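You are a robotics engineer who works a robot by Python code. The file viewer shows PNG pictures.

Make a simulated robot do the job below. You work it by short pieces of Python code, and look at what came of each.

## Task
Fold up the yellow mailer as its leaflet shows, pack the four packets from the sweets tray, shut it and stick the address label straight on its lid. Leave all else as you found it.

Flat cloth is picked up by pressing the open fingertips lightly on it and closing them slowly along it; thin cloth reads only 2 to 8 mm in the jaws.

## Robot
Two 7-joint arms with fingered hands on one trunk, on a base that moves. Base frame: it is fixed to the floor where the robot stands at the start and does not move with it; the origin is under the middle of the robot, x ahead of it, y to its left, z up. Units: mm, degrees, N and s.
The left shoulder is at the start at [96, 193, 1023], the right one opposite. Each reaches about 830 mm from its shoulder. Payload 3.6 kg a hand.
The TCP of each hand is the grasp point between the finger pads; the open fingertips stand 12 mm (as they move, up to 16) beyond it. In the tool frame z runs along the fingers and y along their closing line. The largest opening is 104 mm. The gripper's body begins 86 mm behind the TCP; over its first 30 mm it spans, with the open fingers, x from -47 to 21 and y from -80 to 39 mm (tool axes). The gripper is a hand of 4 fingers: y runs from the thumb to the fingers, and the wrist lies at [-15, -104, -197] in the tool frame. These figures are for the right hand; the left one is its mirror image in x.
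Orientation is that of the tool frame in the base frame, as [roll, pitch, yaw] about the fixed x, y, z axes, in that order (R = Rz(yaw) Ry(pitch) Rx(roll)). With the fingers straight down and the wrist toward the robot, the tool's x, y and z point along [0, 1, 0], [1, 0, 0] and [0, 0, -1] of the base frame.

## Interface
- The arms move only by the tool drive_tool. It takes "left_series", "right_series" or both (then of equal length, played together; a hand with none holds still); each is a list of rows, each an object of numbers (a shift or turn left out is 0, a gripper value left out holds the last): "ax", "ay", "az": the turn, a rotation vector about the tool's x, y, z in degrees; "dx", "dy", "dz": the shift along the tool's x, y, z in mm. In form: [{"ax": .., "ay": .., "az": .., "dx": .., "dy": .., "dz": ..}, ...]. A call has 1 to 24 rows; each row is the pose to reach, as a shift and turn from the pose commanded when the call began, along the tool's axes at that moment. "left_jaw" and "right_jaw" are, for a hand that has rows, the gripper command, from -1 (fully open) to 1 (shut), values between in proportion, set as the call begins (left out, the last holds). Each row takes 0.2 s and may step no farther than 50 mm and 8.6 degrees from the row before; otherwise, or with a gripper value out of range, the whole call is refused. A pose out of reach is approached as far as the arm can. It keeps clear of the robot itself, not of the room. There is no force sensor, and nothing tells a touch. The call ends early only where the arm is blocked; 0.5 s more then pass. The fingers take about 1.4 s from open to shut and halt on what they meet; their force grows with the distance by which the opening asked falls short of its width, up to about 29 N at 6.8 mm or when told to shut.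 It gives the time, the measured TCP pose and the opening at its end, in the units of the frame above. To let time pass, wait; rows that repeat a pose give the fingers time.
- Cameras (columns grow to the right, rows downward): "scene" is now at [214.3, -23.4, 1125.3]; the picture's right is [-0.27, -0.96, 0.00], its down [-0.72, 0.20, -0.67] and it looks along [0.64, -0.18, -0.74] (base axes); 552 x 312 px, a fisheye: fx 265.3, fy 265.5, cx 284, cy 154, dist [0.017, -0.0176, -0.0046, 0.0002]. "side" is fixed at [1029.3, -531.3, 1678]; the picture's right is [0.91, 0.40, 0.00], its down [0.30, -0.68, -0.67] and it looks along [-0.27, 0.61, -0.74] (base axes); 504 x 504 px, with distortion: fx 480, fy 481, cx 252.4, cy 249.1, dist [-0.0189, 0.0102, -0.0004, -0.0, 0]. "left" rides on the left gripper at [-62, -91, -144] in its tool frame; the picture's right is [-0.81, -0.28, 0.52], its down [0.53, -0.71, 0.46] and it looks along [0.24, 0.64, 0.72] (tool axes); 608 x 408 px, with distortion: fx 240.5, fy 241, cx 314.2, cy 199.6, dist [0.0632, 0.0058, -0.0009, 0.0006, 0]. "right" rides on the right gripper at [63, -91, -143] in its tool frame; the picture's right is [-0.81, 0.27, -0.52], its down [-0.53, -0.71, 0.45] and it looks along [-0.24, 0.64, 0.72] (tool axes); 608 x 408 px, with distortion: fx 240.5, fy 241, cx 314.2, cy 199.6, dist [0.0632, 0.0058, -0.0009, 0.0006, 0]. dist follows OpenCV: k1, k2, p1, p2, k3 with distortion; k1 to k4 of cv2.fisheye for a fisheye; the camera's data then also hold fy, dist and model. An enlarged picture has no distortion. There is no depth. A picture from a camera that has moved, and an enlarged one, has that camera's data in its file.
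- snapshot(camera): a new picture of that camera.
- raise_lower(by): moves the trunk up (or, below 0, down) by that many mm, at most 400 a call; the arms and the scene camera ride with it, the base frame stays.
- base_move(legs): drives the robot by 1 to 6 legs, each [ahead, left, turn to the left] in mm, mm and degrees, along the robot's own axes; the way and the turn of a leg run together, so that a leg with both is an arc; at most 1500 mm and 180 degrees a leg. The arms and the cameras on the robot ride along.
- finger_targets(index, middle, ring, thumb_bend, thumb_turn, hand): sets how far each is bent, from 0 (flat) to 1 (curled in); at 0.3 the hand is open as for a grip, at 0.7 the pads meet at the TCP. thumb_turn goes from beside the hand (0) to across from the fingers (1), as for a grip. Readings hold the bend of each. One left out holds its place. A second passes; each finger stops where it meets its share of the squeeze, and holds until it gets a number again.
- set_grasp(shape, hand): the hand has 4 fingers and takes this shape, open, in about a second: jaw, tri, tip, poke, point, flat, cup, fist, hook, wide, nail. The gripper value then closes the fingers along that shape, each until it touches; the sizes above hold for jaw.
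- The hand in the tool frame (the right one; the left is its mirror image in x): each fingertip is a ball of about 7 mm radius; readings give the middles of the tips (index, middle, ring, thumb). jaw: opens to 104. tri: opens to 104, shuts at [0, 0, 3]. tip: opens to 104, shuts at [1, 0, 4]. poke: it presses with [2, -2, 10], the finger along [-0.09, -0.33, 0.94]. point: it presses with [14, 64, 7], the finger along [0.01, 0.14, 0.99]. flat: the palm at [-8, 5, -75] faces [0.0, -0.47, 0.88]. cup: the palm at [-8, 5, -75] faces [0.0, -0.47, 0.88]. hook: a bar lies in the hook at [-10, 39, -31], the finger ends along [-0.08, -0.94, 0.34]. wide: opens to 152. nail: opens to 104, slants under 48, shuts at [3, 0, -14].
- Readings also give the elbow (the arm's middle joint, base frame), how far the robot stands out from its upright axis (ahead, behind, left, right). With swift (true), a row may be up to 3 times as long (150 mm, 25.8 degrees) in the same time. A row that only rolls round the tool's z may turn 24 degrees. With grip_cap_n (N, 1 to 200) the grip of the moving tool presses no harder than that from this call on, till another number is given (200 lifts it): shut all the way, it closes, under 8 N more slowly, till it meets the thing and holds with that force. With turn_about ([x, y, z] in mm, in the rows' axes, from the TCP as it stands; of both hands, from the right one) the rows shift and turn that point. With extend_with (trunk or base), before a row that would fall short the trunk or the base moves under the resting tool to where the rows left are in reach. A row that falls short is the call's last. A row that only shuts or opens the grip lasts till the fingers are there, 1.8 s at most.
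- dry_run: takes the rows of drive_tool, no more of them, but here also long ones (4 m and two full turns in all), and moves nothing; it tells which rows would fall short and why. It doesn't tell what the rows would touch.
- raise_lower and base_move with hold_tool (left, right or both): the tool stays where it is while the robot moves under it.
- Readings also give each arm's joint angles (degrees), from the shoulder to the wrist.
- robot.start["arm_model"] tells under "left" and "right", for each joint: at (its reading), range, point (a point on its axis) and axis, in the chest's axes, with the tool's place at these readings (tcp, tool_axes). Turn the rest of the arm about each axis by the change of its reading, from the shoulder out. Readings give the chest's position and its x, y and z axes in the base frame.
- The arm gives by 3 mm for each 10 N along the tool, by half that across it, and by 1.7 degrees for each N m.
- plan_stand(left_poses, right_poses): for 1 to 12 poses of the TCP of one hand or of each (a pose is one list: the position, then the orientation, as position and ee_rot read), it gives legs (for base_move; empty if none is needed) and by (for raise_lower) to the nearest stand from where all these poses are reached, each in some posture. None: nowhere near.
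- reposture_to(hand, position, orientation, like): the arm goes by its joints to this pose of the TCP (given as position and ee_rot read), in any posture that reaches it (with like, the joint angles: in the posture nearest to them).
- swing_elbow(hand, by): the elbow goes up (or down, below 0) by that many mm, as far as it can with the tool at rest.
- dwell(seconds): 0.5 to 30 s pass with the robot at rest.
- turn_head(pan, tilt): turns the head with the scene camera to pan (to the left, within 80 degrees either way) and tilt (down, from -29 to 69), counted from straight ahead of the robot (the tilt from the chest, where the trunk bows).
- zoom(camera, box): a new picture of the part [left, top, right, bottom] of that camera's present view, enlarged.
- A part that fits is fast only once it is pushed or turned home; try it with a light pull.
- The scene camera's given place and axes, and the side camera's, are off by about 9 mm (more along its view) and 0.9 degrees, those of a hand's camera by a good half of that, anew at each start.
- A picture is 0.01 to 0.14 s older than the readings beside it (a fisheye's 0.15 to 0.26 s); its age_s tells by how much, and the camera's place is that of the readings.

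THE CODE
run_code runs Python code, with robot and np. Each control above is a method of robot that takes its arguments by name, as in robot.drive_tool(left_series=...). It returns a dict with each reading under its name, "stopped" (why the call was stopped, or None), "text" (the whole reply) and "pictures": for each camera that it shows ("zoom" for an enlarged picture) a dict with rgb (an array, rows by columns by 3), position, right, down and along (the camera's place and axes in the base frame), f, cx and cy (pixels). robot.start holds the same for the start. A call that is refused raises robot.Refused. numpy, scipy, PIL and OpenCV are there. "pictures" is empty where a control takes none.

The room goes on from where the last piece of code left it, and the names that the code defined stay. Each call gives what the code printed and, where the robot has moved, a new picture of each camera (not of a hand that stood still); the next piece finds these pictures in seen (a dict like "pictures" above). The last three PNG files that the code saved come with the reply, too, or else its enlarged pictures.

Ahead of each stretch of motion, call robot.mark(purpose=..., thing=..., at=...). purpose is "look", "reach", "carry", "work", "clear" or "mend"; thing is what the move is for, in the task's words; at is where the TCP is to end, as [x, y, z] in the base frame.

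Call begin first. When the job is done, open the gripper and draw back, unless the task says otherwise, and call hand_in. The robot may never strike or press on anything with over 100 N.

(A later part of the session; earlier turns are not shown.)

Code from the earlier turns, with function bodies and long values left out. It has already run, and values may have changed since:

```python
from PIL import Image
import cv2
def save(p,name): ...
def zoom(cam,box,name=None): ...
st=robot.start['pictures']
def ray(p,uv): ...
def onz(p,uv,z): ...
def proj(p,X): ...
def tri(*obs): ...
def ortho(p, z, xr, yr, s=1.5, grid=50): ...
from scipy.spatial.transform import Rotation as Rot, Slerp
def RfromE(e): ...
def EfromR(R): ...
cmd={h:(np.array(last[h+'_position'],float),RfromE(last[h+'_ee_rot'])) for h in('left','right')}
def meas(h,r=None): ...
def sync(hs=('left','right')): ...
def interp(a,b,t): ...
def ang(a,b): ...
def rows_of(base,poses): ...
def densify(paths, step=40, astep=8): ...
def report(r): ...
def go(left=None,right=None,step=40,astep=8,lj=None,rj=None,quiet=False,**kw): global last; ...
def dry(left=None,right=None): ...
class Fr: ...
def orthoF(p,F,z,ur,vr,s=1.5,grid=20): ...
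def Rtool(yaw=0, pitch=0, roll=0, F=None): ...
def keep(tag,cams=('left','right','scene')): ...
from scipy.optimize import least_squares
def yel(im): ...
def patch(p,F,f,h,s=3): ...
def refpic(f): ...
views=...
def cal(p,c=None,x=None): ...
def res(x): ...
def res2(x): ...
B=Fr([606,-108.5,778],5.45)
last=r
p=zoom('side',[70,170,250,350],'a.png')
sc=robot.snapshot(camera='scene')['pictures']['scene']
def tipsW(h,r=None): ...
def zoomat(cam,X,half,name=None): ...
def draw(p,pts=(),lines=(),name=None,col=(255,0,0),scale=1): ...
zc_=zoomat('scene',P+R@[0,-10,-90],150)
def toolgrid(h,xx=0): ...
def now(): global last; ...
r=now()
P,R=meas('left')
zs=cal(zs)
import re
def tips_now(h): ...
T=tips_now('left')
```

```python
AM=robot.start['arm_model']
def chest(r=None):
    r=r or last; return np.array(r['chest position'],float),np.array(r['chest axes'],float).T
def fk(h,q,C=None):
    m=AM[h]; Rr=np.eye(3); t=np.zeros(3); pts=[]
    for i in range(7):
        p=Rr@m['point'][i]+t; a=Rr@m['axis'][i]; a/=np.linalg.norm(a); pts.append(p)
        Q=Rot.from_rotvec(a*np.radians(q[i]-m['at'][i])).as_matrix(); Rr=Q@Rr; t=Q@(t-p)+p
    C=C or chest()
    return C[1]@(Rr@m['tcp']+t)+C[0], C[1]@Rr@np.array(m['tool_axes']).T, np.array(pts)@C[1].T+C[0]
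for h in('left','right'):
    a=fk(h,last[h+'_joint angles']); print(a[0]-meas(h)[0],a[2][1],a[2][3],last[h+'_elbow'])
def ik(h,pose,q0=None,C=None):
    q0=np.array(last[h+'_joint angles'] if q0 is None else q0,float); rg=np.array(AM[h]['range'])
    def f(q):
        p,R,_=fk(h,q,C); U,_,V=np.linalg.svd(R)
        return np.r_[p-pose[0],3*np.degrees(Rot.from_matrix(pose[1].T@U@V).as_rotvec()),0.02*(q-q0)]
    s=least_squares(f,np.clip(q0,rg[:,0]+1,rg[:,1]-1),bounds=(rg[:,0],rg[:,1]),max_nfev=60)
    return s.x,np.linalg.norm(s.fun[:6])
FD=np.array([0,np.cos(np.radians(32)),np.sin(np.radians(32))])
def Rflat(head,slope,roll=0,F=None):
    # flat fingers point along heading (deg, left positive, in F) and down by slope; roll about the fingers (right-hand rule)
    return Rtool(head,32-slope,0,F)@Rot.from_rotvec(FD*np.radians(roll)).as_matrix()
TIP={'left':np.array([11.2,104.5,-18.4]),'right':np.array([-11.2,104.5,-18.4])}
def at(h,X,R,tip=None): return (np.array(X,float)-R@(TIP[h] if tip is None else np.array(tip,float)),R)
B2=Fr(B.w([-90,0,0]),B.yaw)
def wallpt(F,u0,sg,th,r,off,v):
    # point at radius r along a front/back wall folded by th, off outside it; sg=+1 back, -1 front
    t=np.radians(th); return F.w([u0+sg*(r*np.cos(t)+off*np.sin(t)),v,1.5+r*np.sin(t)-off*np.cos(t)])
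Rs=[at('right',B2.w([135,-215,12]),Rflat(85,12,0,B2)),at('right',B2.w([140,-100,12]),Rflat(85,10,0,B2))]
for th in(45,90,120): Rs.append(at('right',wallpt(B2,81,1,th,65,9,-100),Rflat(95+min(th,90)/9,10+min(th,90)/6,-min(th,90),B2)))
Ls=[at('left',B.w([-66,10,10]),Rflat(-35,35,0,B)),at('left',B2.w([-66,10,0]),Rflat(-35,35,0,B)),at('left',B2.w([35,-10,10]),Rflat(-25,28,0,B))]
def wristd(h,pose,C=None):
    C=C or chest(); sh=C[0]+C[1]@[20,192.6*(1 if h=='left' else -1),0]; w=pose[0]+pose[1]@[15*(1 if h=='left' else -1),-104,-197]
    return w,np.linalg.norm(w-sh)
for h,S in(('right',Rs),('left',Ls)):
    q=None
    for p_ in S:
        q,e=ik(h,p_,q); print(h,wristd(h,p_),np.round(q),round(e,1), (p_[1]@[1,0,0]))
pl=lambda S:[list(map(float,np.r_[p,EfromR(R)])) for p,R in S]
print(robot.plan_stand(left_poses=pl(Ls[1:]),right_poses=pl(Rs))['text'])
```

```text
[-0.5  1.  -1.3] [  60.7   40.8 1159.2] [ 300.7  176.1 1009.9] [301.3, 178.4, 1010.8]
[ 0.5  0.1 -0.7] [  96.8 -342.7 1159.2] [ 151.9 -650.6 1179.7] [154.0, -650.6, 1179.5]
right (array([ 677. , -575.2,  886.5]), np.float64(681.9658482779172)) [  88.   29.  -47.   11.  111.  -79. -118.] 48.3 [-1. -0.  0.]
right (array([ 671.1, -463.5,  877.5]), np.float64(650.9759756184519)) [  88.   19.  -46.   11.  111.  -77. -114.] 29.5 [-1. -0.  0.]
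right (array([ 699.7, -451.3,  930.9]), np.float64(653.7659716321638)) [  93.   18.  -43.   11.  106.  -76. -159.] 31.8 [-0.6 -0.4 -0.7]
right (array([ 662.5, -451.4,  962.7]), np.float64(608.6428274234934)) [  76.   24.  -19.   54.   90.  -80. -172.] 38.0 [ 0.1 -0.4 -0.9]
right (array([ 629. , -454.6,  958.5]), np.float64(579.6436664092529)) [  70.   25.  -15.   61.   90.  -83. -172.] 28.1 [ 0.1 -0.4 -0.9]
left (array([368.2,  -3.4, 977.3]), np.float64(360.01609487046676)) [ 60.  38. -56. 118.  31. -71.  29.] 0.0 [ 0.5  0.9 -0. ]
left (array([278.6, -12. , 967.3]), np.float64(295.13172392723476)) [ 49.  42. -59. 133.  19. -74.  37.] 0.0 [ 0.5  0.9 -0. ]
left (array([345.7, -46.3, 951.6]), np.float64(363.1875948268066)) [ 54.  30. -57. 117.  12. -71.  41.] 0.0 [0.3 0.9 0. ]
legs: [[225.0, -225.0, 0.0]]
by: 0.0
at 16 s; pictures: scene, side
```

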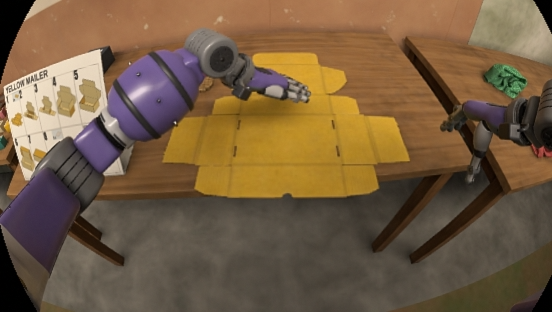

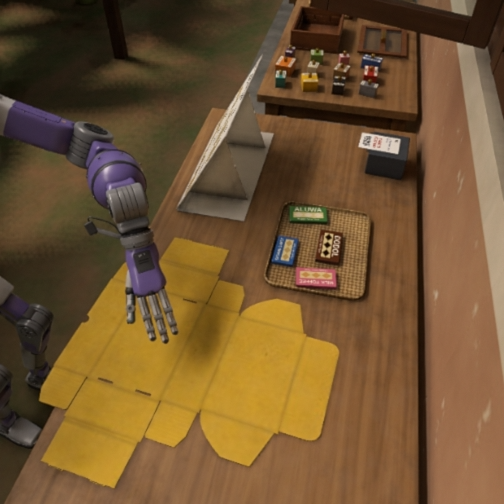

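```python
robot.mark(purpose="reach", thing="yellow mailer", at=list(meas('left')[0]))
r=robot.base_move(legs=[[115,0,0]],hold_tool='left'); last=r; report(r); print(r['robot x, y, heading'],r['chest position'])
r=robot.set_grasp(shape='flat',hand='right'); last=r
r=robot.finger_targets(thumb_bend=0.8,thumb_turn=0.1,hand='right'); last=r; sync(); report(r)
print(r['right_fingertips'],r['right_bend'],r['left_fingertips'],r['left_bend'])
P,R=meas('right'); print((tips_now('right')-P)@R)
z=zoomat('scene',P+R@[0,30,-60],110,'a.png')
```

```text
t=19.3 stopped=None
 left: [592.2 -78.3 856.4] rot [179.9  -0.2  45.5] err [-2.3  1.4 -1.1] 0.4deg w=0.0 q=[ 76.  36. -58. 115.  50. -70.  15.] elbow [364. 234. 993.]
 right: [ 574.7 -416.5  943.1] rot [180.    0.1  95.3] err [114.   10.6  -1.3] 0.0deg w=103.8 q=[ 36.  94. -14. 135.  58. -58.  55.] elbow [ 266. -642. 1180.]
[124.3, -145.1, 5.6] [174.3, -142.7, 1171.2]
t=21.3 stopped=None
 left: [592.4 -78.4 856.4] rot [179.9  -0.1  45.5] err [0. 0. 0.] 0.0deg w=0.0 q=[ 76.  36. -58. 115.  50. -70.  15.] elbow [364. 234. 993.]
 right: [ 574.8 -416.5  943.2] rot [179.9   0.2  95.3] err [0. 0. 0.] 0.0deg w=76.4 q=[ 36.  94. -14. 135.  58. -58.  55.] elbow [ 263. -640. 1179.]
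[[10.6, 91.9, -19.3], [-10.4, 106.0, -18.7], [-31.4, 96.4, -23.4], [71.0, 27.7, -46.6]] [0.03, 0.0, 0.0, 0.81, 0.16] [[-11.1, 96.4, -24.8], [10.5, 106.3, -18.6], [31.8, 97.3, -24.0], [-41.6, 56.2, -46.8]] [0.0, 0.0, 0.0, 0.7, 0.0]
[[ 11.1  90.7 -20.7]
 [ -9.3 104.8 -20.6]
 [-31.6  95.7 -24.5]
 [ 71.2  27.  -47. ]]
at 21 s; pictures: scene, right, side, a.png
```

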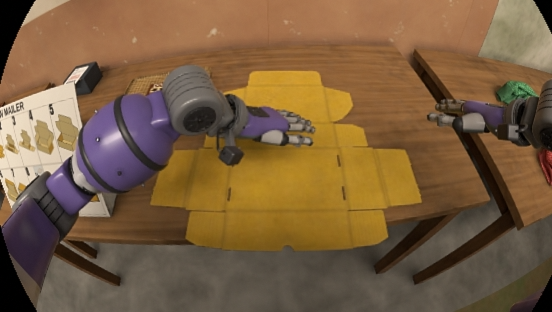

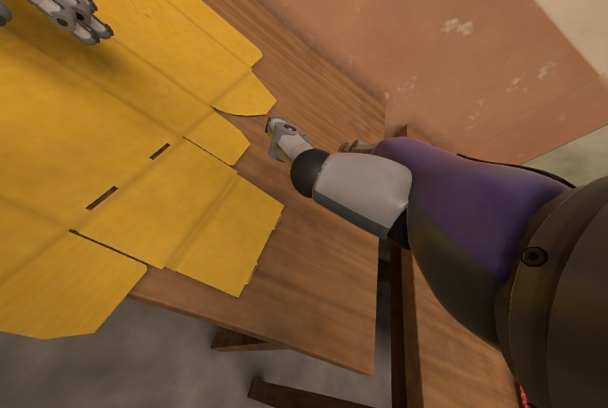

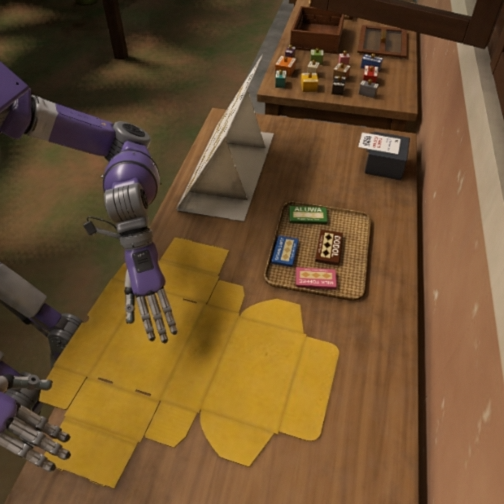

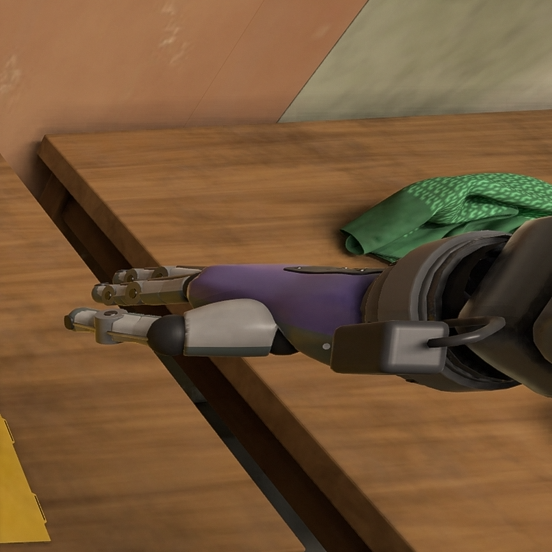

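```python
TIP={'left':np.array([10.5,106,-18.7]),'right':np.array([-10.5,106,-18.7])}
def tipW(h,i=1): return tipsW(h)[i]
RL1=Rflat(-45,24,0,B)
a1=at('left',B.w([-66,10,28]),RL1); a2=at('left',B.w([-66,10,7.5]),RL1)
dry(left=[a1,a2])
robot.mark(purpose="reach", thing="yellow mailer", at=list(a2[0]))
go(left=[a1]); print(B.l(tipsW('left'))); sync(['left'])
go(left=[a2],step=6); print(B.l(tipsW('left')),last['left_fingertips'],last['left_bend'])
```

```text
every row is in reach
left fingertips at the last pose, as now bent (base frame): [[517.0, -115.0, 791.0], [538.0, -105.0, 787.0], [545.0, -82.0, 790.0], [465.0, -111.0, 808.0]]
t=22.8 stopped=None
 left: [451.4 -50.8 775.2] rot [172.3   0.1  50.4] err [-2.3 -3.1  2.5] 0.3deg w=0.0 q=[ 43.  54. -58. 136.  18. -52.  30.] elbow [215. 292. 966.]
 right: [ 574.7 -416.6  943.4] rot [179.9   0.1  95.3] err [-0.1 -0.1  0.2] 0.1deg w=80.8 q=[ 36.  94. -14. 135.  58. -58.  55.] elbow [ 263. -640. 1179.]
 TEXT: ["left joints allow a turn about the tool's z of: [280.0, -110.0]"]
[[ -92.5   -1.7   34.4]
 [ -68.3    6.8   29.9]
 [ -60.    28.7   34. ]
 [-142.9    7.8   51.2]]
t=24.0 stopped=None
 left: [454.1 -45.4 752.3] rot [171.6  -0.4  50.4] err [0.4 2.3 0.1] 0.6deg w=0.0 q=[ 40.  54. -59. 132.  15. -47.  30.] elbow [209. 292. 967.]
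 right: [ 574.6 -416.5  943.3] rot [179.9   0.1  95.3] err [-0.2  0.   0.1] 0.1deg w=80.8 q=[ 36.  94. -14. 135.  58. -58.  55.] elbow [ 263. -640. 1179.]
 TEXT: ["left joints allow a turn about the tool's z of: [270.0, -110.0]"]
[[ -87.9    5.2   13.2]
 [ -65.    11.1   10.6]
 [ -57.4   33.9   12.5]
 [-140.5   13.1   28.5]] [[-10.1, 96.2, -25.2], [10.3, 107.6, -20.7], [31.8, 97.3, -24.0], [-41.6, 56.2, -46.8]] [0.0, 0.0, 0.0, 0.7, 0.0]
at 24 s; pictures: scene, right, left, side
```

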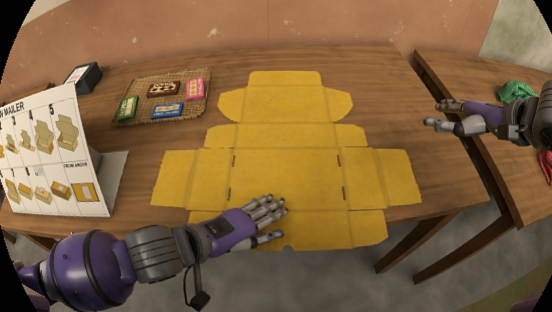

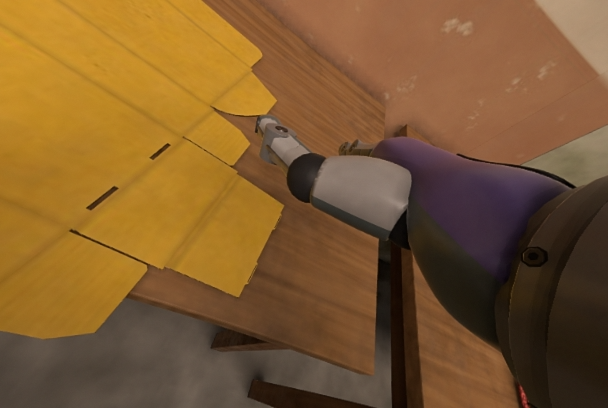

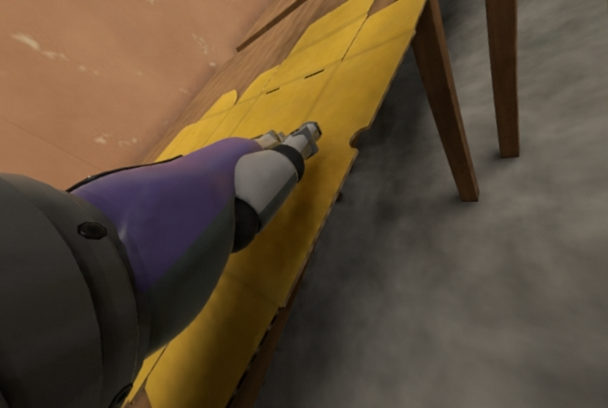

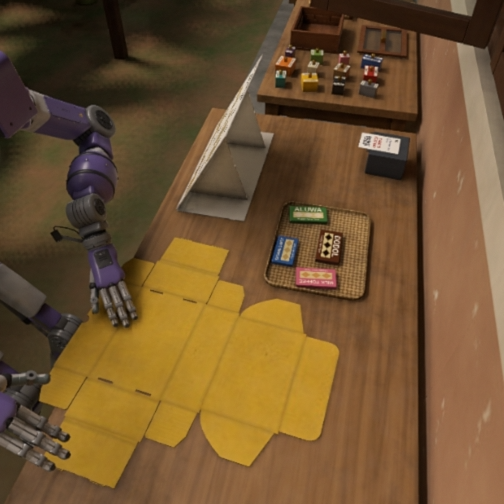

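```python
REL={}
for h in('left','right'):
    p=st[h]; P0,R0=meas(h,robot.start); M=np.stack([p['right'],p['down'],p['along']],1)
    REL[h]=(R0.T@(p['position']-P0),R0.T@M)
def pose_now(h):
    p=robot.snapshot(camera=h)['pictures'][h]; M=np.stack([p['right'],p['down'],p['along']],1)
    U,_,V=np.linalg.svd(M@REL[h][1].T); R=U@V
    return np.array(p['position'])-R@REL[h][0],R
def status():
    for h in('left','right'):
        P,R=pose_now(h); print(h,'pos',P,'err',P-cmd[h][0],'rot err',np.degrees(Rot.from_matrix(R@cmd[h][1].T).as_rotvec()),'tip err',P+R@TIP[h]-cmd[h][0]-cmd[h][1]@TIP[h])
status()
print(B.l(tips_now('left')))
def snap(c):
    p=robot.snapshot(camera=c)['pictures'][c]; p['cam']=c; return cal(p)
B=Fr([606,-108.5,778.5],5.45)
sc=zoomat('scene',B.w([0,0,0]),380); pr=snap('right')
Image.fromarray(orthoF(sc,B,3,(-200,200),(-320,320),1.6)).save('a.png')
Image.fromarray(orthoF(pr,B,3,(-200,200),(-320,320),1.6)).save('b.png')
```

```text
left pos [454.1 -44.4 749.8] err [ 0.4  3.3 -2.4] rot err [-0.  -0.6 -0.2] tip err [-0.1  3.1 -1.5]
right pos [ 573.5 -416.2  944.2] err [-1.3  0.3  1. ] rot err [ 0.4 -0.   0.1] tip err [-1.3  0.4  1. ]
[[ -86.9    4.8   11. ]
 [ -63.2   11.6    9. ]
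 [ -55.9   35.    11. ]
 [-138.3   13.7   27. ]]
at 24 s; pictures: scene, side, a.png, b.png
```

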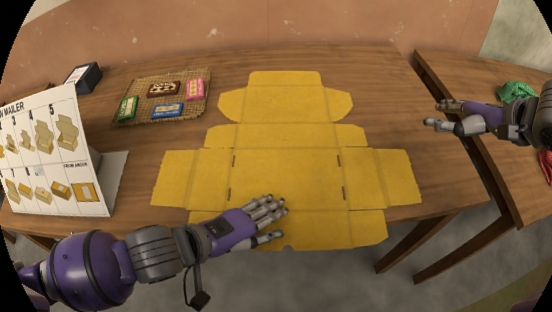

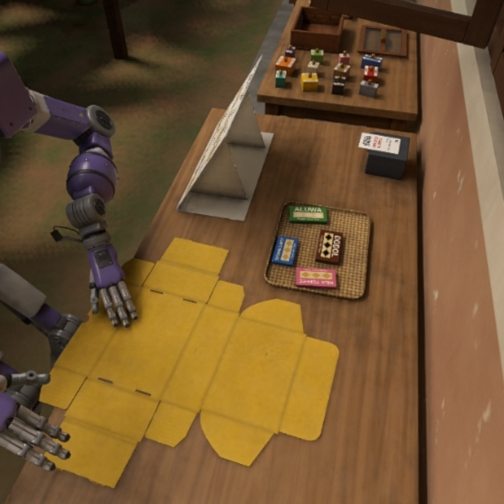

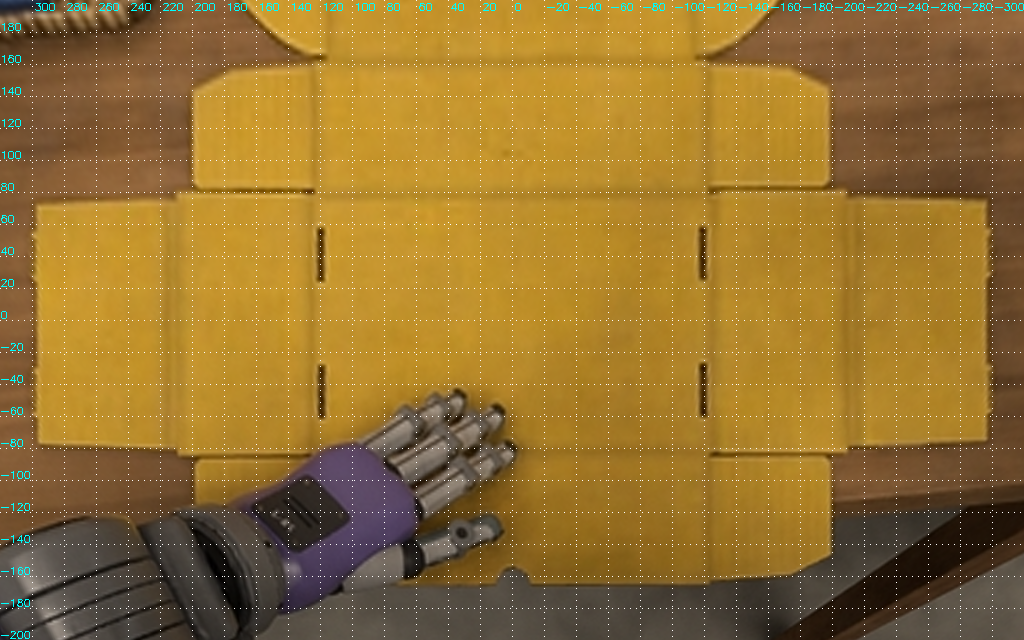

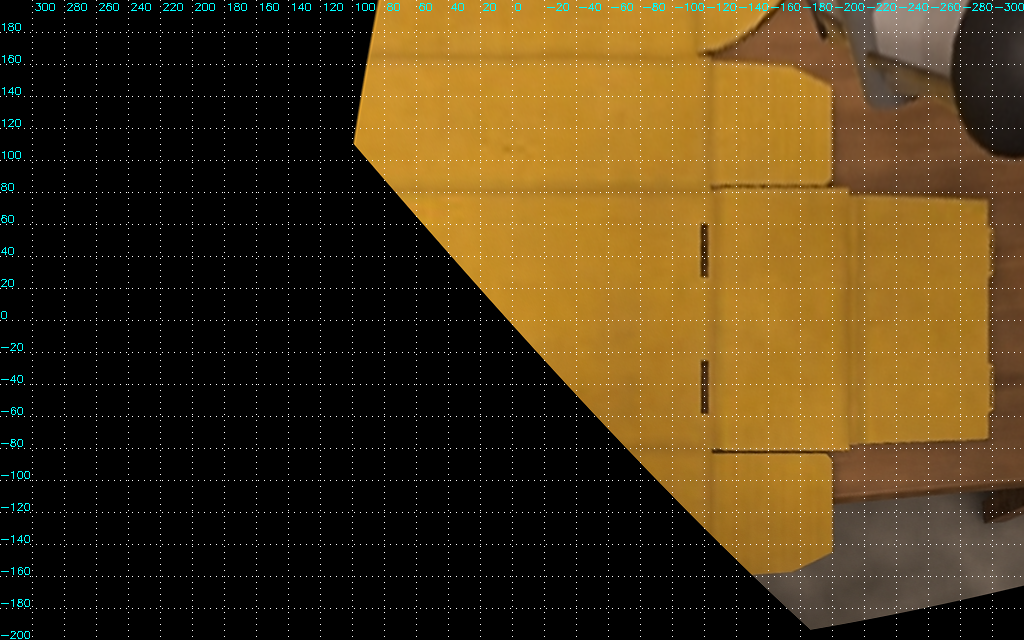

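```python
cmd['left']=(cmd['left'][0]+np.array([2.3,3.1,-2.5]),cmd['left'][1])
def shift(h,d,F=None,base=None):
    b=base or cmd[h]; return (b[0]+(np.array(d,float) if F is None else F.R@np.array(d,float)),b[1])
def tips_tool(h): return (tips_now(h)-cmd[h][0])@cmd[h][1]
w1=shift('left',[0,0,-5],B); w2=shift('left',[-97,0,-5],B)
dry(left=[w1,w2])
robot.mark(purpose="work", thing="yellow mailer", at=list(w2[0]))
go(left=[w1,w2],step=[5,14]); status(); print(tips_tool('left'))
```

```text
every row is in reach
left fingertips at the last pose, as now bent (base frame): [[423.0, -121.0, 784.0], [446.0, -113.0, 782.0], [451.0, -89.0, 783.0], [371.0, -117.0, 800.0]]
t=26.1 stopped=None
 left: [361.3 -53.8 750. ] rot [171.   -0.3  50.7] err [1.8 0.  5.3] 1.1deg w=95.8 q=[ 22.  58. -59. 142.  -8. -47.  39.] elbow [143. 299. 976.]
 right: [ 574.7 -416.6  943.3] rot [179.9   0.1  95.3] err [-0.1 -0.1  0.1] 0.1deg w=80.9 q=[ 36.  94. -14. 135.  58. -58.  55.] elbow [ 265. -641. 1178.]
 TEXT: ["left joints allow a turn about the tool's z of: [280.0, -50.0]"]
left pos [360.7 -52.9 748.3] err [1.2 0.9 3.6] rot err [-0.5 -1.1  0.4] tip err [0.9 1.8 5.8]
right pos [ 573.6 -416.4  944.1] err [-1.2  0.1  0.9] rot err [ 0.4 -0.   0.1] tip err [-1.2  0.2  0.9]
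[[-12.6  94.5 -24.4]
 [  9.6 107.  -21.6]
 [ 32.6  97.4 -24. ]
 [-41.4  56.3 -47.9]]
at 26 s; pictures: scene, left, side
```

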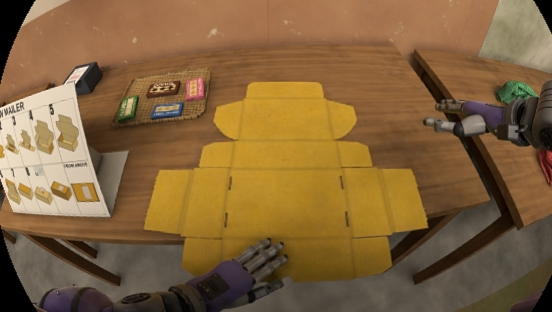

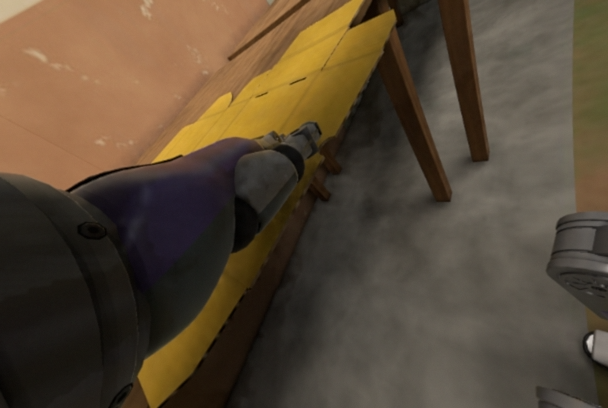

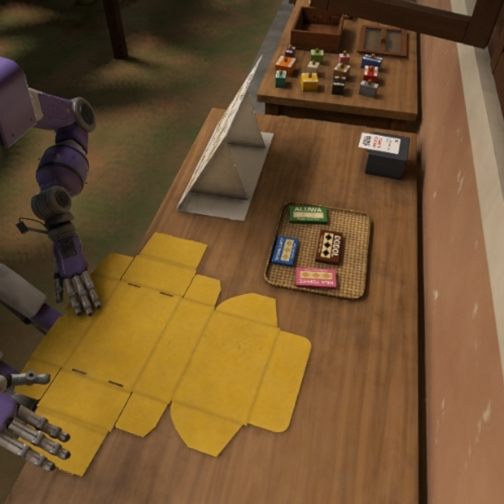

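```python
B0=B
B=Fr(B0.w([-55,0,0]),B0.yaw)
sc=zoomat('scene',B.w([60,0,0]),380); pr=snap('right'); ps=zoomat('side',B.w([80,0,0]),380)
Image.fromarray(orthoF(sc,B,3,(-200,420),(-320,320),1.5)).save('a.png')
Image.fromarray(orthoF(ps,B,3,(-200,420),(-320,320),1.5)).save('b.png')
zoom('left',[230,0,430,200],'c.png');
P,R=pose_now('left'); print(B.l(tips_tool('left')@R.T+P))
```

```text
[[-129.3    6.7    8.9]
 [-104.5   13.5    8.3]
 [ -95.5   36.8    9.2]
 [-179.    15.3   25.9]]
at 26 s; pictures: scene, side, a.png, b.png, c.png
```

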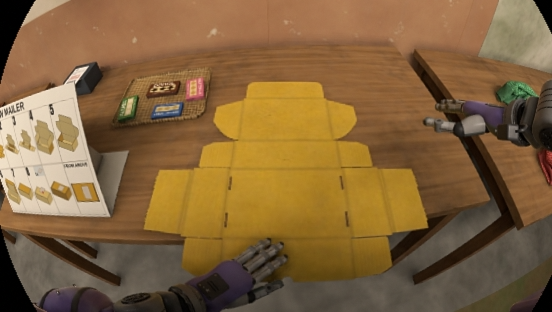

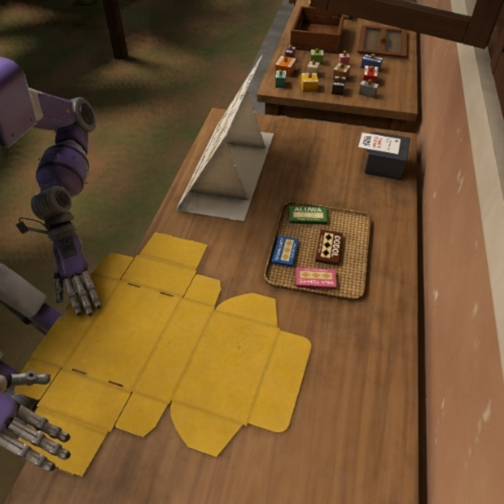

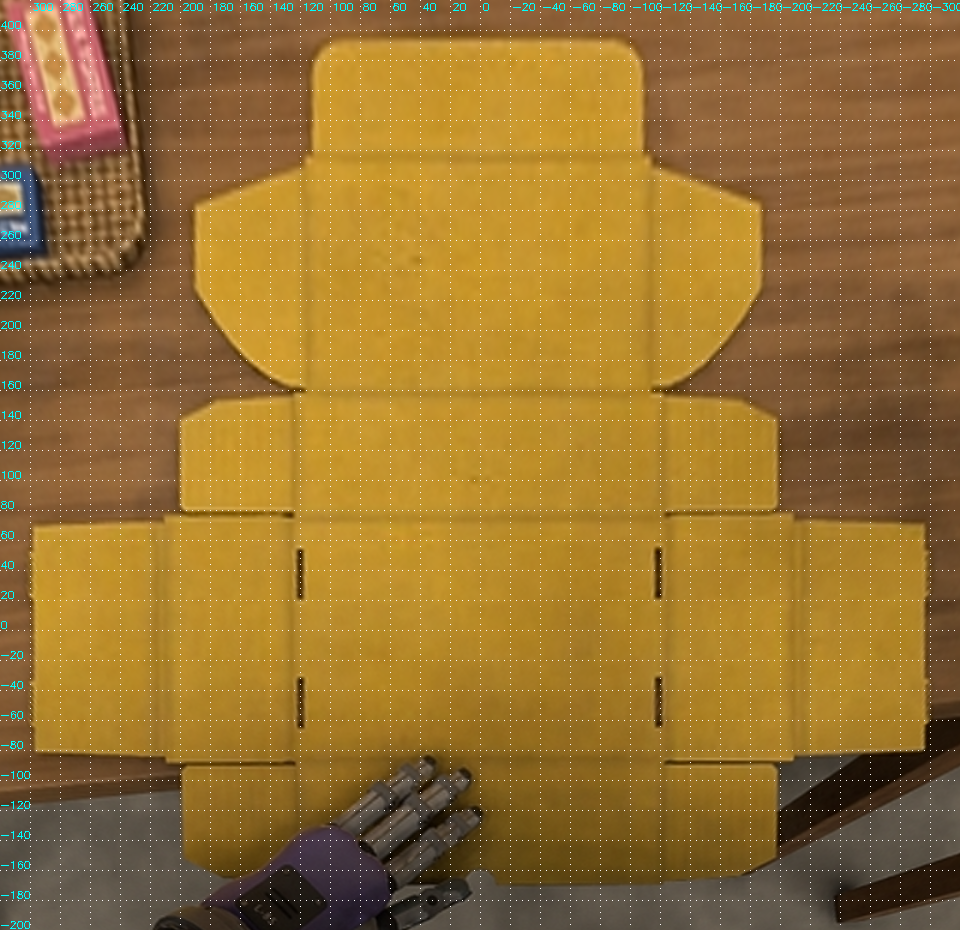

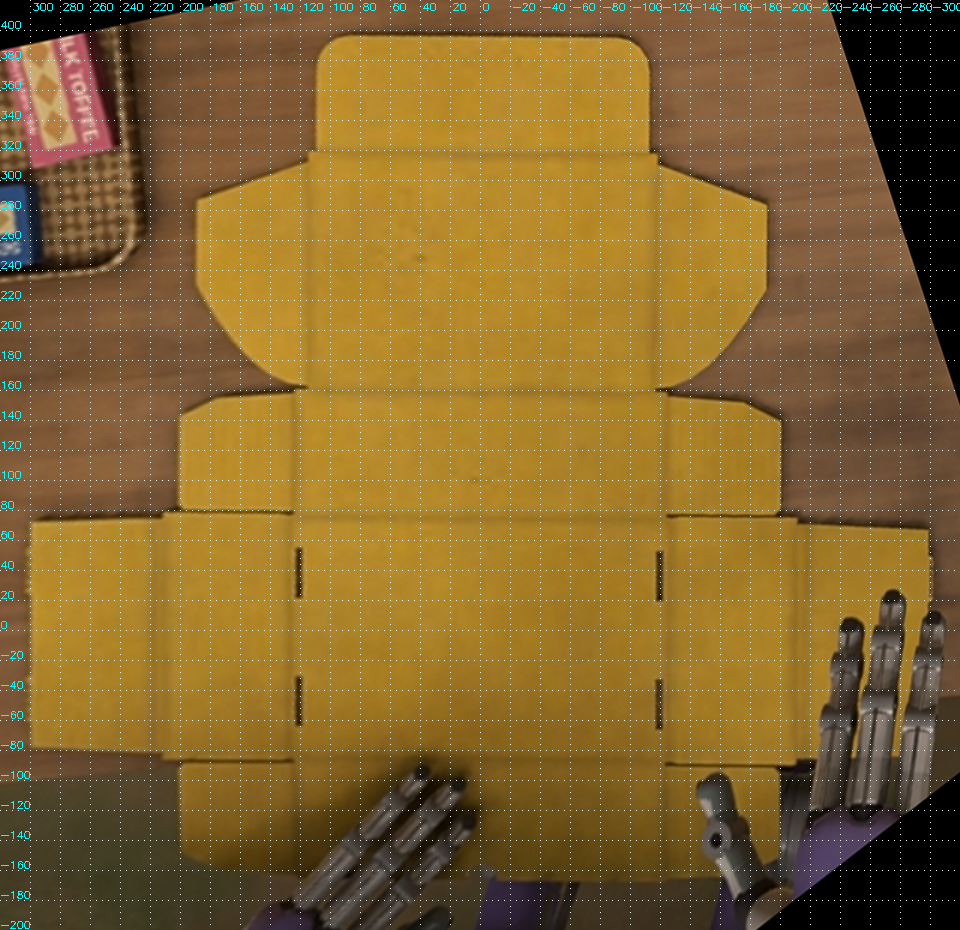

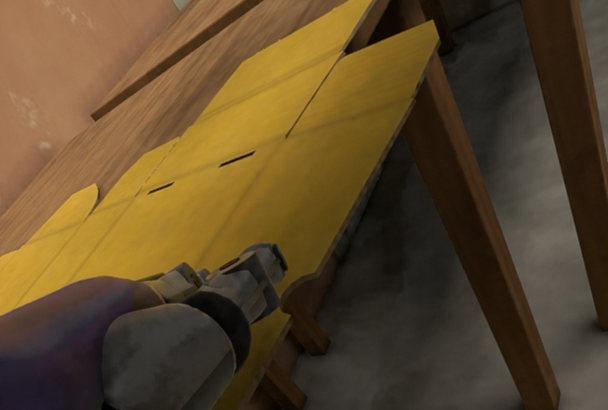

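```python
B=Fr(B0.w([-59.5,0,-1.5]),B0.yaw)
w1=shift('left',[-20,0,-7],B)
dry(left=[w1])
robot.mark(purpose="work", thing="yellow mailer", at=list(w1[0]))
go(left=[w1],step=5); status(); P,R=pose_now('left'); print(B.l(tips_tool('left')@R.T+P))
```

```text
every row is in reach
left fingertips at the last pose, as now bent (base frame): [[402.0, -123.0, 775.0], [425.0, -114.0, 774.0], [432.0, -90.0, 775.0], [351.0, -119.0, 793.0]]
t=27.6 stopped=None
 left: [340.  -56.9 740.8] rot [171.3  -0.1  50.7] err [ 0.4 -1.2  3.1] 0.7deg w=0.1 q=[ 18.  57. -60. 142. -13. -46.  40.] elbow [130. 297. 969.]
 right: [ 574.7 -416.6  943.3] rot [179.9   0.1  95.3] err [-0.1 -0.1  0.1] 0.1deg w=81.2 q=[ 36.  94. -14. 135.  58. -58.  55.] elbow [ 265. -641. 1178.]
 TEXT: ["left joints allow a turn about the tool's z of: [280.0, -40.0]"]
left pos [340.2 -57.  739.7] err [ 0.6 -1.2  1.9] rot err [-0.3 -0.8  0.3] tip err [ 0.5 -0.6  3.4]
right pos [ 573.6 -416.3  944.2] err [-1.2  0.2  1. ] rot err [ 0.4 -0.   0.1] tip err [-1.2  0.3  1. ]
[[-144.7    3.2    2.2]
 [-122.7   12.2   -3.6]
 [-111.9   32.4    3.4]
 [-195.2   12.9   18.5]]
at 28 s; pictures: scene, left, side
```

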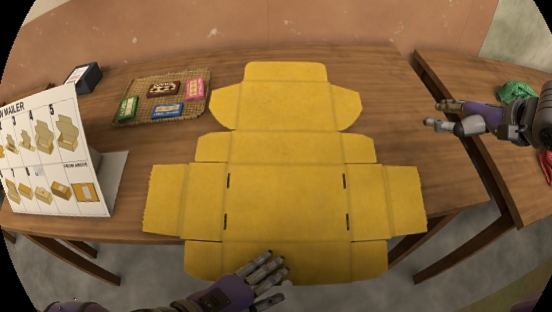

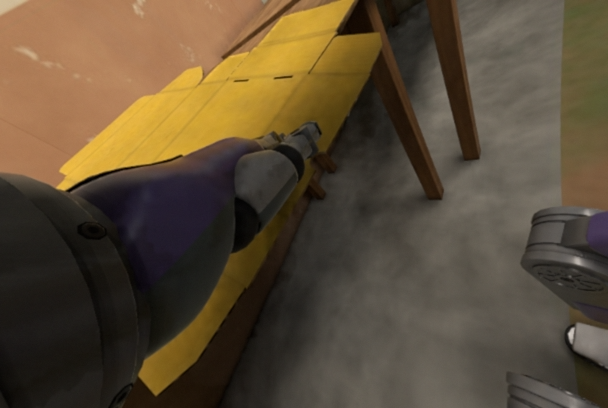

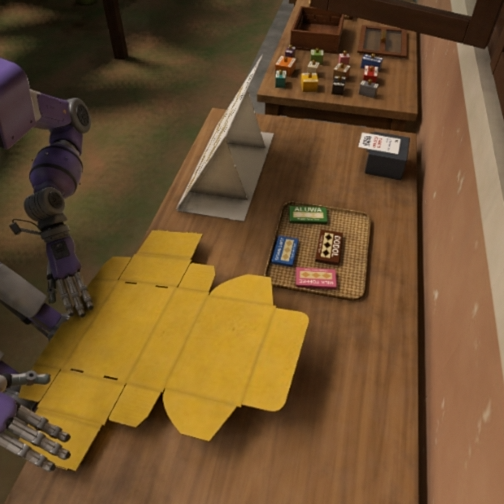

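```python
from matplotlib.path import Path as MPath
''' panels: name: (parent, hinge point, hinge axis, polygon in flat coordinates) '''
PAN={}
a_,b_=81.3,126.7
PAN['base']=(None,None,None,[(-a_,-b_),(a_,-b_),(a_,b_),(-a_,b_)])
PAN['F']=('base',(-a_,0),(0,1),[(-a_,-124),(-164.8,-124),(-164.8,124),(-a_,124)])
PAN['K']=('base',(a_,0),(0,-1),[(a_,-124),(164.8,-124),(164.8,124),(a_,124)])
PAN['lid']=('K',(164.8,0),(0,-1),[(164.8,-115.5),(324.6,-115.5),(324.6,115.5),(164.8,115.5)])
PAN['tuck']=('lid',(324.6,0),(0,-1),[(324.6,-110.4),(382,-110.4),(396,-104.5),(402,-90),(402,90),(396,104.5),(382,110.4),(324.6,110.4)])
for n,s in(('L',1),('R',-1)):
    for w,g in(('F',-1),('K',1)):
        PAN['e'+w+n]=(w,(0,123.6*s),(s,0),[(g*u,s*v) for u,v in[(84,123.6),(84,196),(87.5,199.5),(147,199.5),(159.5,174),(163,123.6)]])
    PAN['w'+n]=('lid',(0,115.5*s),(s,0),[(u,s*v) for u,v in[(167.5,115.5),(170,131),(184,151),(205,171),(235,189),(291,189),(317.5,115.5)]])
    PAN['s'+n]=('base',(0,b_*s),(s,0),[(-82.5,s*b_),(-82.5,s*210.6),(82.5,s*210.6),(82.5,s*b_)])
    PAN['p'+n]=('s'+n,(0,210.6*s),(s,0),[(-78.5,s*210.6),(-78.5,s*217.2),(78.5,s*217.2),(78.5,s*210.6)])
    PAN['i'+n]=('p'+n,(0,217.2*s),(s,0),[(-78.5,s*217.2),(-75.5,s*298),(75.5,s*298),(78.5,s*217.2)])
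S={k:0.0 for k in PAN if k!='base'}; S.update(x=B.o[0],y=B.o[1],z=777.0,yaw=B.yaw,tilt=0.0,roll=0.0)
HZ=1.5
def xf(S):
    T={}; R0=Rot.from_euler('ZYX',[S['yaw'],-S['tilt'],S['roll']],degrees=True).as_matrix()
    T['base']=(R0,np.array([S['x'],S['y'],S['z']]))
    for k,(par,hp,ax,poly) in PAN.items():
        if par is None: continue
        an=S[k] if k[0] not in 'pi' else (S['p'+k[1]]+S['i'+k[1]])/2
        Q=Rot.from_rotvec(np.r_[ax,0]*np.radians(an)).as_matrix(); h=np.r_[hp,HZ]; Rp,tp=T[par]
        T[k]=(Rp@Q,Rp@(h-Q@h)+tp)
    return T
def ppt(S,k,uv,z=1.5,T=None):
    R_,t_=(T or xf(S))[k]; uv=np.array(uv,float); return np.concatenate([uv,np.full(uv.shape[:-1]+(1,),z)],-1)@R_.T+t_
def inpoly(poly,P):
    poly=np.array(poly); x,y=P[:,0],P[:,1]; c=np.zeros(len(P),bool)
    for (x1,y1),(x2,y2) in zip(poly,np.roll(poly,1,0)):
        if y1!=y2: c^=((y1>y)!=(y2>y))&(x<(x2-x1)*(y-y1)/(y2-y1)+x1)
    return c
def visible(T,X,o,own):
    vis=np.ones(len(X),bool)
    for k,(R_,t_) in T.items():
        ol=(o-t_)@R_; Xl=(X-t_)@R_; dz=Xl[:,2]-ol[2]; t=(1.5-ol[2])/np.where(abs(dz)<1e-9,1e-9,dz)
        H=ol+(Xl-ol)*t[:,None]; L=np.linalg.norm(Xl-ol,axis=1)
        vis&=~((t>0)&((1-t)*L>4)&inpoly(PAN[k][3],H)&(own!=k))
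    return vis
def samples(sp=6):
    K=[];U=[];D=[];Hn=[]
    for k,(par,hp,ax,poly) in PAN.items():
        poly=np.array(poly,float)
        for i,(p,q) in enumerate(zip(poly,np.roll(poly,-1,0))):
            L=np.linalg.norm(q-p); n=int(L/sp); d=(q-p)/L
            hinge=any(h_[1] is not None and (kk==k or h_[0]==k) and abs(d@h_[2])>0.999 and abs(np.cross(np.r_[h_[2],0],np.r_[p-h_[1],0])[2])<1 for kk,h_ in PAN.items())
            for j in range(n): K.append(k);U.append(p+(q-p)*(j+.5)/n);D.append(d);Hn.append(hinge)
    return np.array(K),np.array(U),np.array(D),np.array(Hn)
SK,SU,SD,SH=samples()
def spts(S,U=None):
    T=xf(S); X=np.zeros((len(SK),3)); U=SU if U is None else U
    for k in PAN: m=SK==k; X[m]=ppt(S,k,U[m],1.5,T)
    return X,T
def overlay(p,S,name=None,scale=1.7,pts=()):
    im=cv2.resize(np.asarray(p['rgb']).astype(np.uint8),None,fx=scale,fy=scale,interpolation=cv2.INTER_CUBIC)
    X,T=spts(S); v=visible(T,X,np.array(p['position']),SK)&((X-p['position'])@p['along']>20); u=(proj(p,X)+.5)*scale-.5
    for q,h in zip(u[v],SH[v]):
        if np.abs(q).max()<5000: cv2.circle(im,(int(round(q[0])),int(round(q[1]))),1,(0,90,255) if h else (255,0,0),-1)
    for X_ in pts:
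        q=(proj(p,X_)+.5)*scale-.5; cv2.circle(im,(int(q[0]),int(q[1])),4,(0,255,0),1)
    if name: Image.fromarray(im).save(name)
    return im
from scipy.ndimage import map_coordinates,gaussian_filter
def fit(pics,S,free,ws=(14,8,4,3),sig=None,verbose=True):
    S=dict(S); S0=dict(S); ims=[gaussian_filter(np.asarray(p['rgb'],np.float32),(0.7,0.7,0)) for p in pics]
    for w in ws:
        X,T=spts(S); X2,_=spts(S,SU+SD); M=[]
        for p,im in zip(pics,ims):
            H,W=im.shape[:2]; u=proj(p,X); t=proj(p,X2)-u; t/=np.linalg.norm(t,axis=1,keepdims=True)+1e-9; n=t[:,::-1]*[1,-1]
            folded=np.array([k!='base' and abs(S[k])>45 for k in SK])
            v=visible(T,X,np.array(p['position']),SK)&(~SH|folded)&(u[:,0]>w+3)&(u[:,0]<W-w-3)&(u[:,1]>w+3)&(u[:,1]<H-w-3)&((X-p['position'])@p['along']>20)
            idx=np.where(v)[0]; s=np.arange(-w-2,w+2.01,0.5)
            if not len(idx): continue
            q=u[idx,None]+n[idx,None]*s[None,:,None]
            c=np.stack([map_coordinates(im[...,j],[q[...,1],q[...,0]],order=1) for j in range(3)],-1)
            y=yel(c); g=np.linalg.norm(c[:,4:]-c[:,:-4],axis=-1)[:,2:-2]*np.maximum(y[:,8:],y[:,:-8]); ss=s[4:-4]
            gg=np.minimum(g,45)*np.exp(-0.5*(ss/(0.9*w))**2)+0.02*g; j=gg.argmax(1); ok=g[np.arange(len(j)),j]>9
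            M.append((p,idx[ok],(u[idx]+n[idx]*ss[j][:,None])[ok],n[idx][ok]))
        def f(x):
            X,_=spts({**S,**dict(zip(free,x))})
            return np.concatenate([((proj(p,X[i]).reshape(-1,2)-q)*n).sum(1) for p,i,q,n in M]+[[(x[j]-S0[k])/(sig or {}).get(k,25) for j,k in enumerate(free)]])
        so=least_squares(f,[S[k] for k in free],loss='cauchy',f_scale=max(1,w/4),diff_step=None,max_nfev=15); S.update(zip(free,so.x))
    if verbose: print({k:round(float(S[k]),1) for k in free},'med res',round(float(np.median(abs(so.fun))),2),len(so.fun))
    return S
def views(c=(40,0,30),half=340):
    X=Fr([S['x'],S['y'],S['z']],S['yaw']).w(c); return zoomat('scene',X,half),zoomat('side',X,half)
sc,ps=views((80,0,30),380)
S.update(tilt=10,z=777+12)
S=fit([sc,ps],S,['x','y','z','yaw','tilt','roll'],ws=(25,15,8))
S=fit([sc,ps],S,['x','y','z','yaw','tilt','roll','F','K','lid','tuck','sL','sR'],ws=(8,4,3))
overlay(sc,S,'a.png');overlay(ps,S,'b.png');
```

```text
Traceback (most recent call last):
  File "code30", line 1, in <module>
    from matplotlib.path import Path as MPath
ModuleNotFoundError: No module named 'matplotlib'
at 28 s; pictures: none, as the robot has not moved
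```

```python
PAN={}
a_,b_=81.3,126.7
PAN['base']=(None,None,None,[(-a_,-b_),(a_,-b_),(a_,b_),(-a_,b_)])
PAN['F']=('base',(-a_,0),(0,1),[(-a_,-124),(-164.8,-124),(-164.8,124),(-a_,124)])
PAN['K']=('base',(a_,0),(0,-1),[(a_,-124),(164.8,-124),(164.8,124),(a_,124)])
PAN['lid']=('K',(164.8,0),(0,-1),[(164.8,-115.5),(324.6,-115.5),(324.6,115.5),(164.8,115.5)])
PAN['tuck']=('lid',(324.6,0),(0,-1),[(324.6,-110.4),(382,-110.4),(396,-104.5),(402,-90),(402,90),(396,104.5),(382,110.4),(324.6,110.4)])
for n,s in(('L',1),('R',-1)):
    for w,g in(('F',-1),('K',1)):
        PAN['e'+w+n]=(w,(0,123.6*s),(s,0),[(g*u,s*v) for u,v in[(84,123.6),(84,196),(87.5,199.5),(147,199.5),(159.5,174),(163,123.6)]])
    PAN['w'+n]=('lid',(0,115.5*s),(s,0),[(u,s*v) for u,v in[(167.5,115.5),(170,131),(184,151),(205,171),(235,189),(291,189),(317.5,115.5)]])
    PAN['s'+n]=('base',(0,b_*s),(s,0),[(-82.5,s*b_),(-82.5,s*210.6),(82.5,s*210.6),(82.5,s*b_)])
    PAN['p'+n]=('s'+n,(0,210.6*s),(s,0),[(-78.5,s*210.6),(-78.5,s*217.2),(78.5,s*217.2),(78.5,s*210.6)])
    PAN['i'+n]=('p'+n,(0,217.2*s),(s,0),[(-78.5,s*217.2),(-75.5,s*298),(75.5,s*298),(78.5,s*217.2)])
S={k:0.0 for k in PAN if k!='base' and k[0]!='p'}; S.update(x=B.o[0],y=B.o[1],z=777.0,yaw=B.yaw,tilt=0.0,roll=0.0)
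HZ=1.5
def hang(S,k): return S['i'+k[1]]/2 if k[0] in 'pi' else S[k]
def xf(S):
    T={}; R0=Rot.from_euler('ZYX',[S['yaw'],-S['tilt'],S['roll']],degrees=True).as_matrix()
    T['base']=(R0,np.array([S['x'],S['y'],S['z']]))
    for k,(par,hp,ax,poly) in PAN.items():
        if par is None: continue
        Q=cv2.Rodrigues(np.r_[ax,0]*np.radians(hang(S,k)))[0]; h=np.r_[hp,HZ]; Rp,tp=T[par]
        T[k]=(Rp@Q,Rp@(h-Q@h)+tp)
    return T
def ppt(S,k,uv,z=1.5,T=None):
    R_,t_=(T or xf(S))[k]; uv=np.array(uv,float); return np.concatenate([uv,np.full(uv.shape[:-1]+(1,),z)],-1)@R_.T+t_
def inpoly(poly,P):
    poly=np.array(poly); x,y=P[:,0],P[:,1]; c=np.zeros(len(P),bool)
    for (x1,y1),(x2,y2) in zip(poly,np.roll(poly,1,0)):
        if y1!=y2: c^=((y1>y)!=(y2>y))&(x<(x2-x1)*(y-y1)/(y2-y1)+x1)
    return c
def visible(T,X,o,own):
    vis=np.ones(len(X),bool)
    for k,(R_,t_) in T.items():
        ol=(o-t_)@R_; Xl=(X-t_)@R_; dz=Xl[:,2]-ol[2]; t=(1.5-ol[2])/np.where(abs(dz)<1e-9,1e-9,dz)
        H=ol+(Xl-ol)*t[:,None]; L=np.linalg.norm(Xl-ol,axis=1)
        vis&=~((t>0)&((1-t)*L>4)&inpoly(PAN[k][3],H)&(own!=k))
    return vis
def samples(sp=6):
    K=[];U=[];D=[];Hn=[]
    for k,(par,hp,ax,poly) in PAN.items():
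        poly=np.array(poly,float)
        for i,(p,q) in enumerate(zip(poly,np.roll(poly,-1,0))):
            L=np.linalg.norm(q-p); n=int(L/sp); d=(q-p)/L
            hinge=any(h_[1] is not None and (kk==k or h_[0]==k) and abs(d@h_[2])>0.999 and abs(np.cross(np.r_[h_[2],0],np.r_[p-h_[1],0])[2])<1 for kk,h_ in PAN.items())
            for j in range(n): K.append(k);U.append(p+(q-p)*(j+.5)/n);D.append(d);Hn.append(hinge)
    return np.array(K),np.array(U),np.array(D),np.array(Hn)
SK,SU,SD,SH=samples(); SM={k:SK==k for k in PAN}
def spts(S,U=None):
    T=xf(S); X=np.zeros((len(SK),3)); U=SU if U is None else U
    for k in PAN: m=SM[k]; X[m]=ppt(S,k,U[m],1.5,T)
    return X,T
def overlay(p,S,name=None,scale=1.7,pts=()):
    im=cv2.resize(np.asarray(p['rgb']).astype(np.uint8),None,fx=scale,fy=scale,interpolation=cv2.INTER_CUBIC)
    X,T=spts(S); v=visible(T,X,np.array(p['position']),SK)&((X-p['position'])@p['along']>20); u=(proj(p,X)+.5)*scale-.5
    for q,h in zip(u[v],SH[v]):
        if np.abs(q).max()<5000: cv2.circle(im,(int(round(q[0])),int(round(q[1]))),1,(0,90,255) if h else (255,0,0),-1)
    for X_ in pts:
        q=(proj(p,X_)+.5)*scale-.5; cv2.circle(im,(int(q[0]),int(q[1])),4,(0,255,0),1)
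    if name: Image.fromarray(im).save(name)
    return im
from scipy.ndimage import map_coordinates,gaussian_filter
def fit(pics,S,free,ws=(14,8,4,3),sig=None,verbose=True):
    S=dict(S); S0=dict(S); ims=[gaussian_filter(np.asarray(p['rgb'],np.float32),(0.7,0.7,0)) for p in pics]
    for w in ws:
        X,T=spts(S); X2,_=spts(S,SU+SD); M=[]
        folded=np.array([k!='base' and abs(hang(S,k))>45 for k in SK])
        for p,im in zip(pics,ims):
            H,W=im.shape[:2]; u=proj(p,X); t=proj(p,X2)-u; t/=np.linalg.norm(t,axis=1,keepdims=True)+1e-9; n=t[:,::-1]*[1,-1]
            v=visible(T,X,np.array(p['position']),SK)&(~SH|folded)&(u[:,0]>w+3)&(u[:,0]<W-w-3)&(u[:,1]>w+3)&(u[:,1]<H-w-3)&((X-p['position'])@p['along']>20)
            idx=np.where(v)[0]; s=np.arange(-w-2,w+2.01,0.5)
            if not len(idx): continue
            q=u[idx,None]+n[idx,None]*s[None,:,None]
            c=np.stack([map_coordinates(im[...,j],[q[...,1],q[...,0]],order=1) for j in range(3)],-1)
            y=yel(c); g=np.linalg.norm(c[:,4:]-c[:,:-4],axis=-1)[:,2:-2]*np.maximum(y[:,8:],y[:,:-8]); ss=s[4:-4]
            gg=np.minimum(g,45)*np.exp(-0.5*(ss/(0.9*w))**2)+0.05*g; j=gg.argmax(1); ok=g[np.arange(len(j)),j]>9
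            if ok.any(): M.append((p,idx[ok],(u[idx]+n[idx]*ss[j][:,None])[ok],n[idx][ok]))
        def f(x):
            X,_=spts({**S,**dict(zip(free,x))})
            return np.concatenate([((proj(p,X[i]).reshape(-1,2)-q)*n).sum(1) for p,i,q,n in M]+[[(x[j]-S0[k])/(sig or {}).get(k,25) for j,k in enumerate(free)]])
        so=least_squares(f,[S[k] for k in free],loss='cauchy',f_scale=max(1,w/4),max_nfev=15); S.update(zip(free,so.x))
    if verbose: print({k:round(float(S[k]),1) for k in free},'med res',round(float(np.median(abs(so.fun))),2),len(so.fun))
    return S
def views(c=(40,0,30),half=340):
    X=Fr([S['x'],S['y'],S['z']],S['yaw']).w(c); return zoomat('scene',X,half),zoomat('side',X,half)
sc,ps=views((80,0,30),380)
S.update(tilt=10,z=777+12)
S=fit([sc,ps],S,['x','y','z','yaw','tilt','roll'],ws=(25,15,8))
S=fit([sc,ps],S,['x','y','z','yaw','tilt','roll','F','K','lid','tuck','sL','sR'],ws=(8,4,3))
overlay(sc,S,'a.png');overlay(ps,S,'b.png');
```

```text
{'x': 539.7, 'y': -113.8, 'z': 791.2, 'yaw': 5.3, 'tilt': 11.4, 'roll': 1.1} med res 0.75 862
{'x': 539.3, 'y': -113.6, 'z': 790.7, 'yaw': 5.3, 'tilt': 12.5, 'roll': 1.1, 'F': -5.1, 'K': 0.1, 'lid': -3.8, 'tuck': -2.2, 'sL': 0.9, 'sR': 1.0} med res 0.47 860
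at 28 s; pictures: a.png, b.png
```

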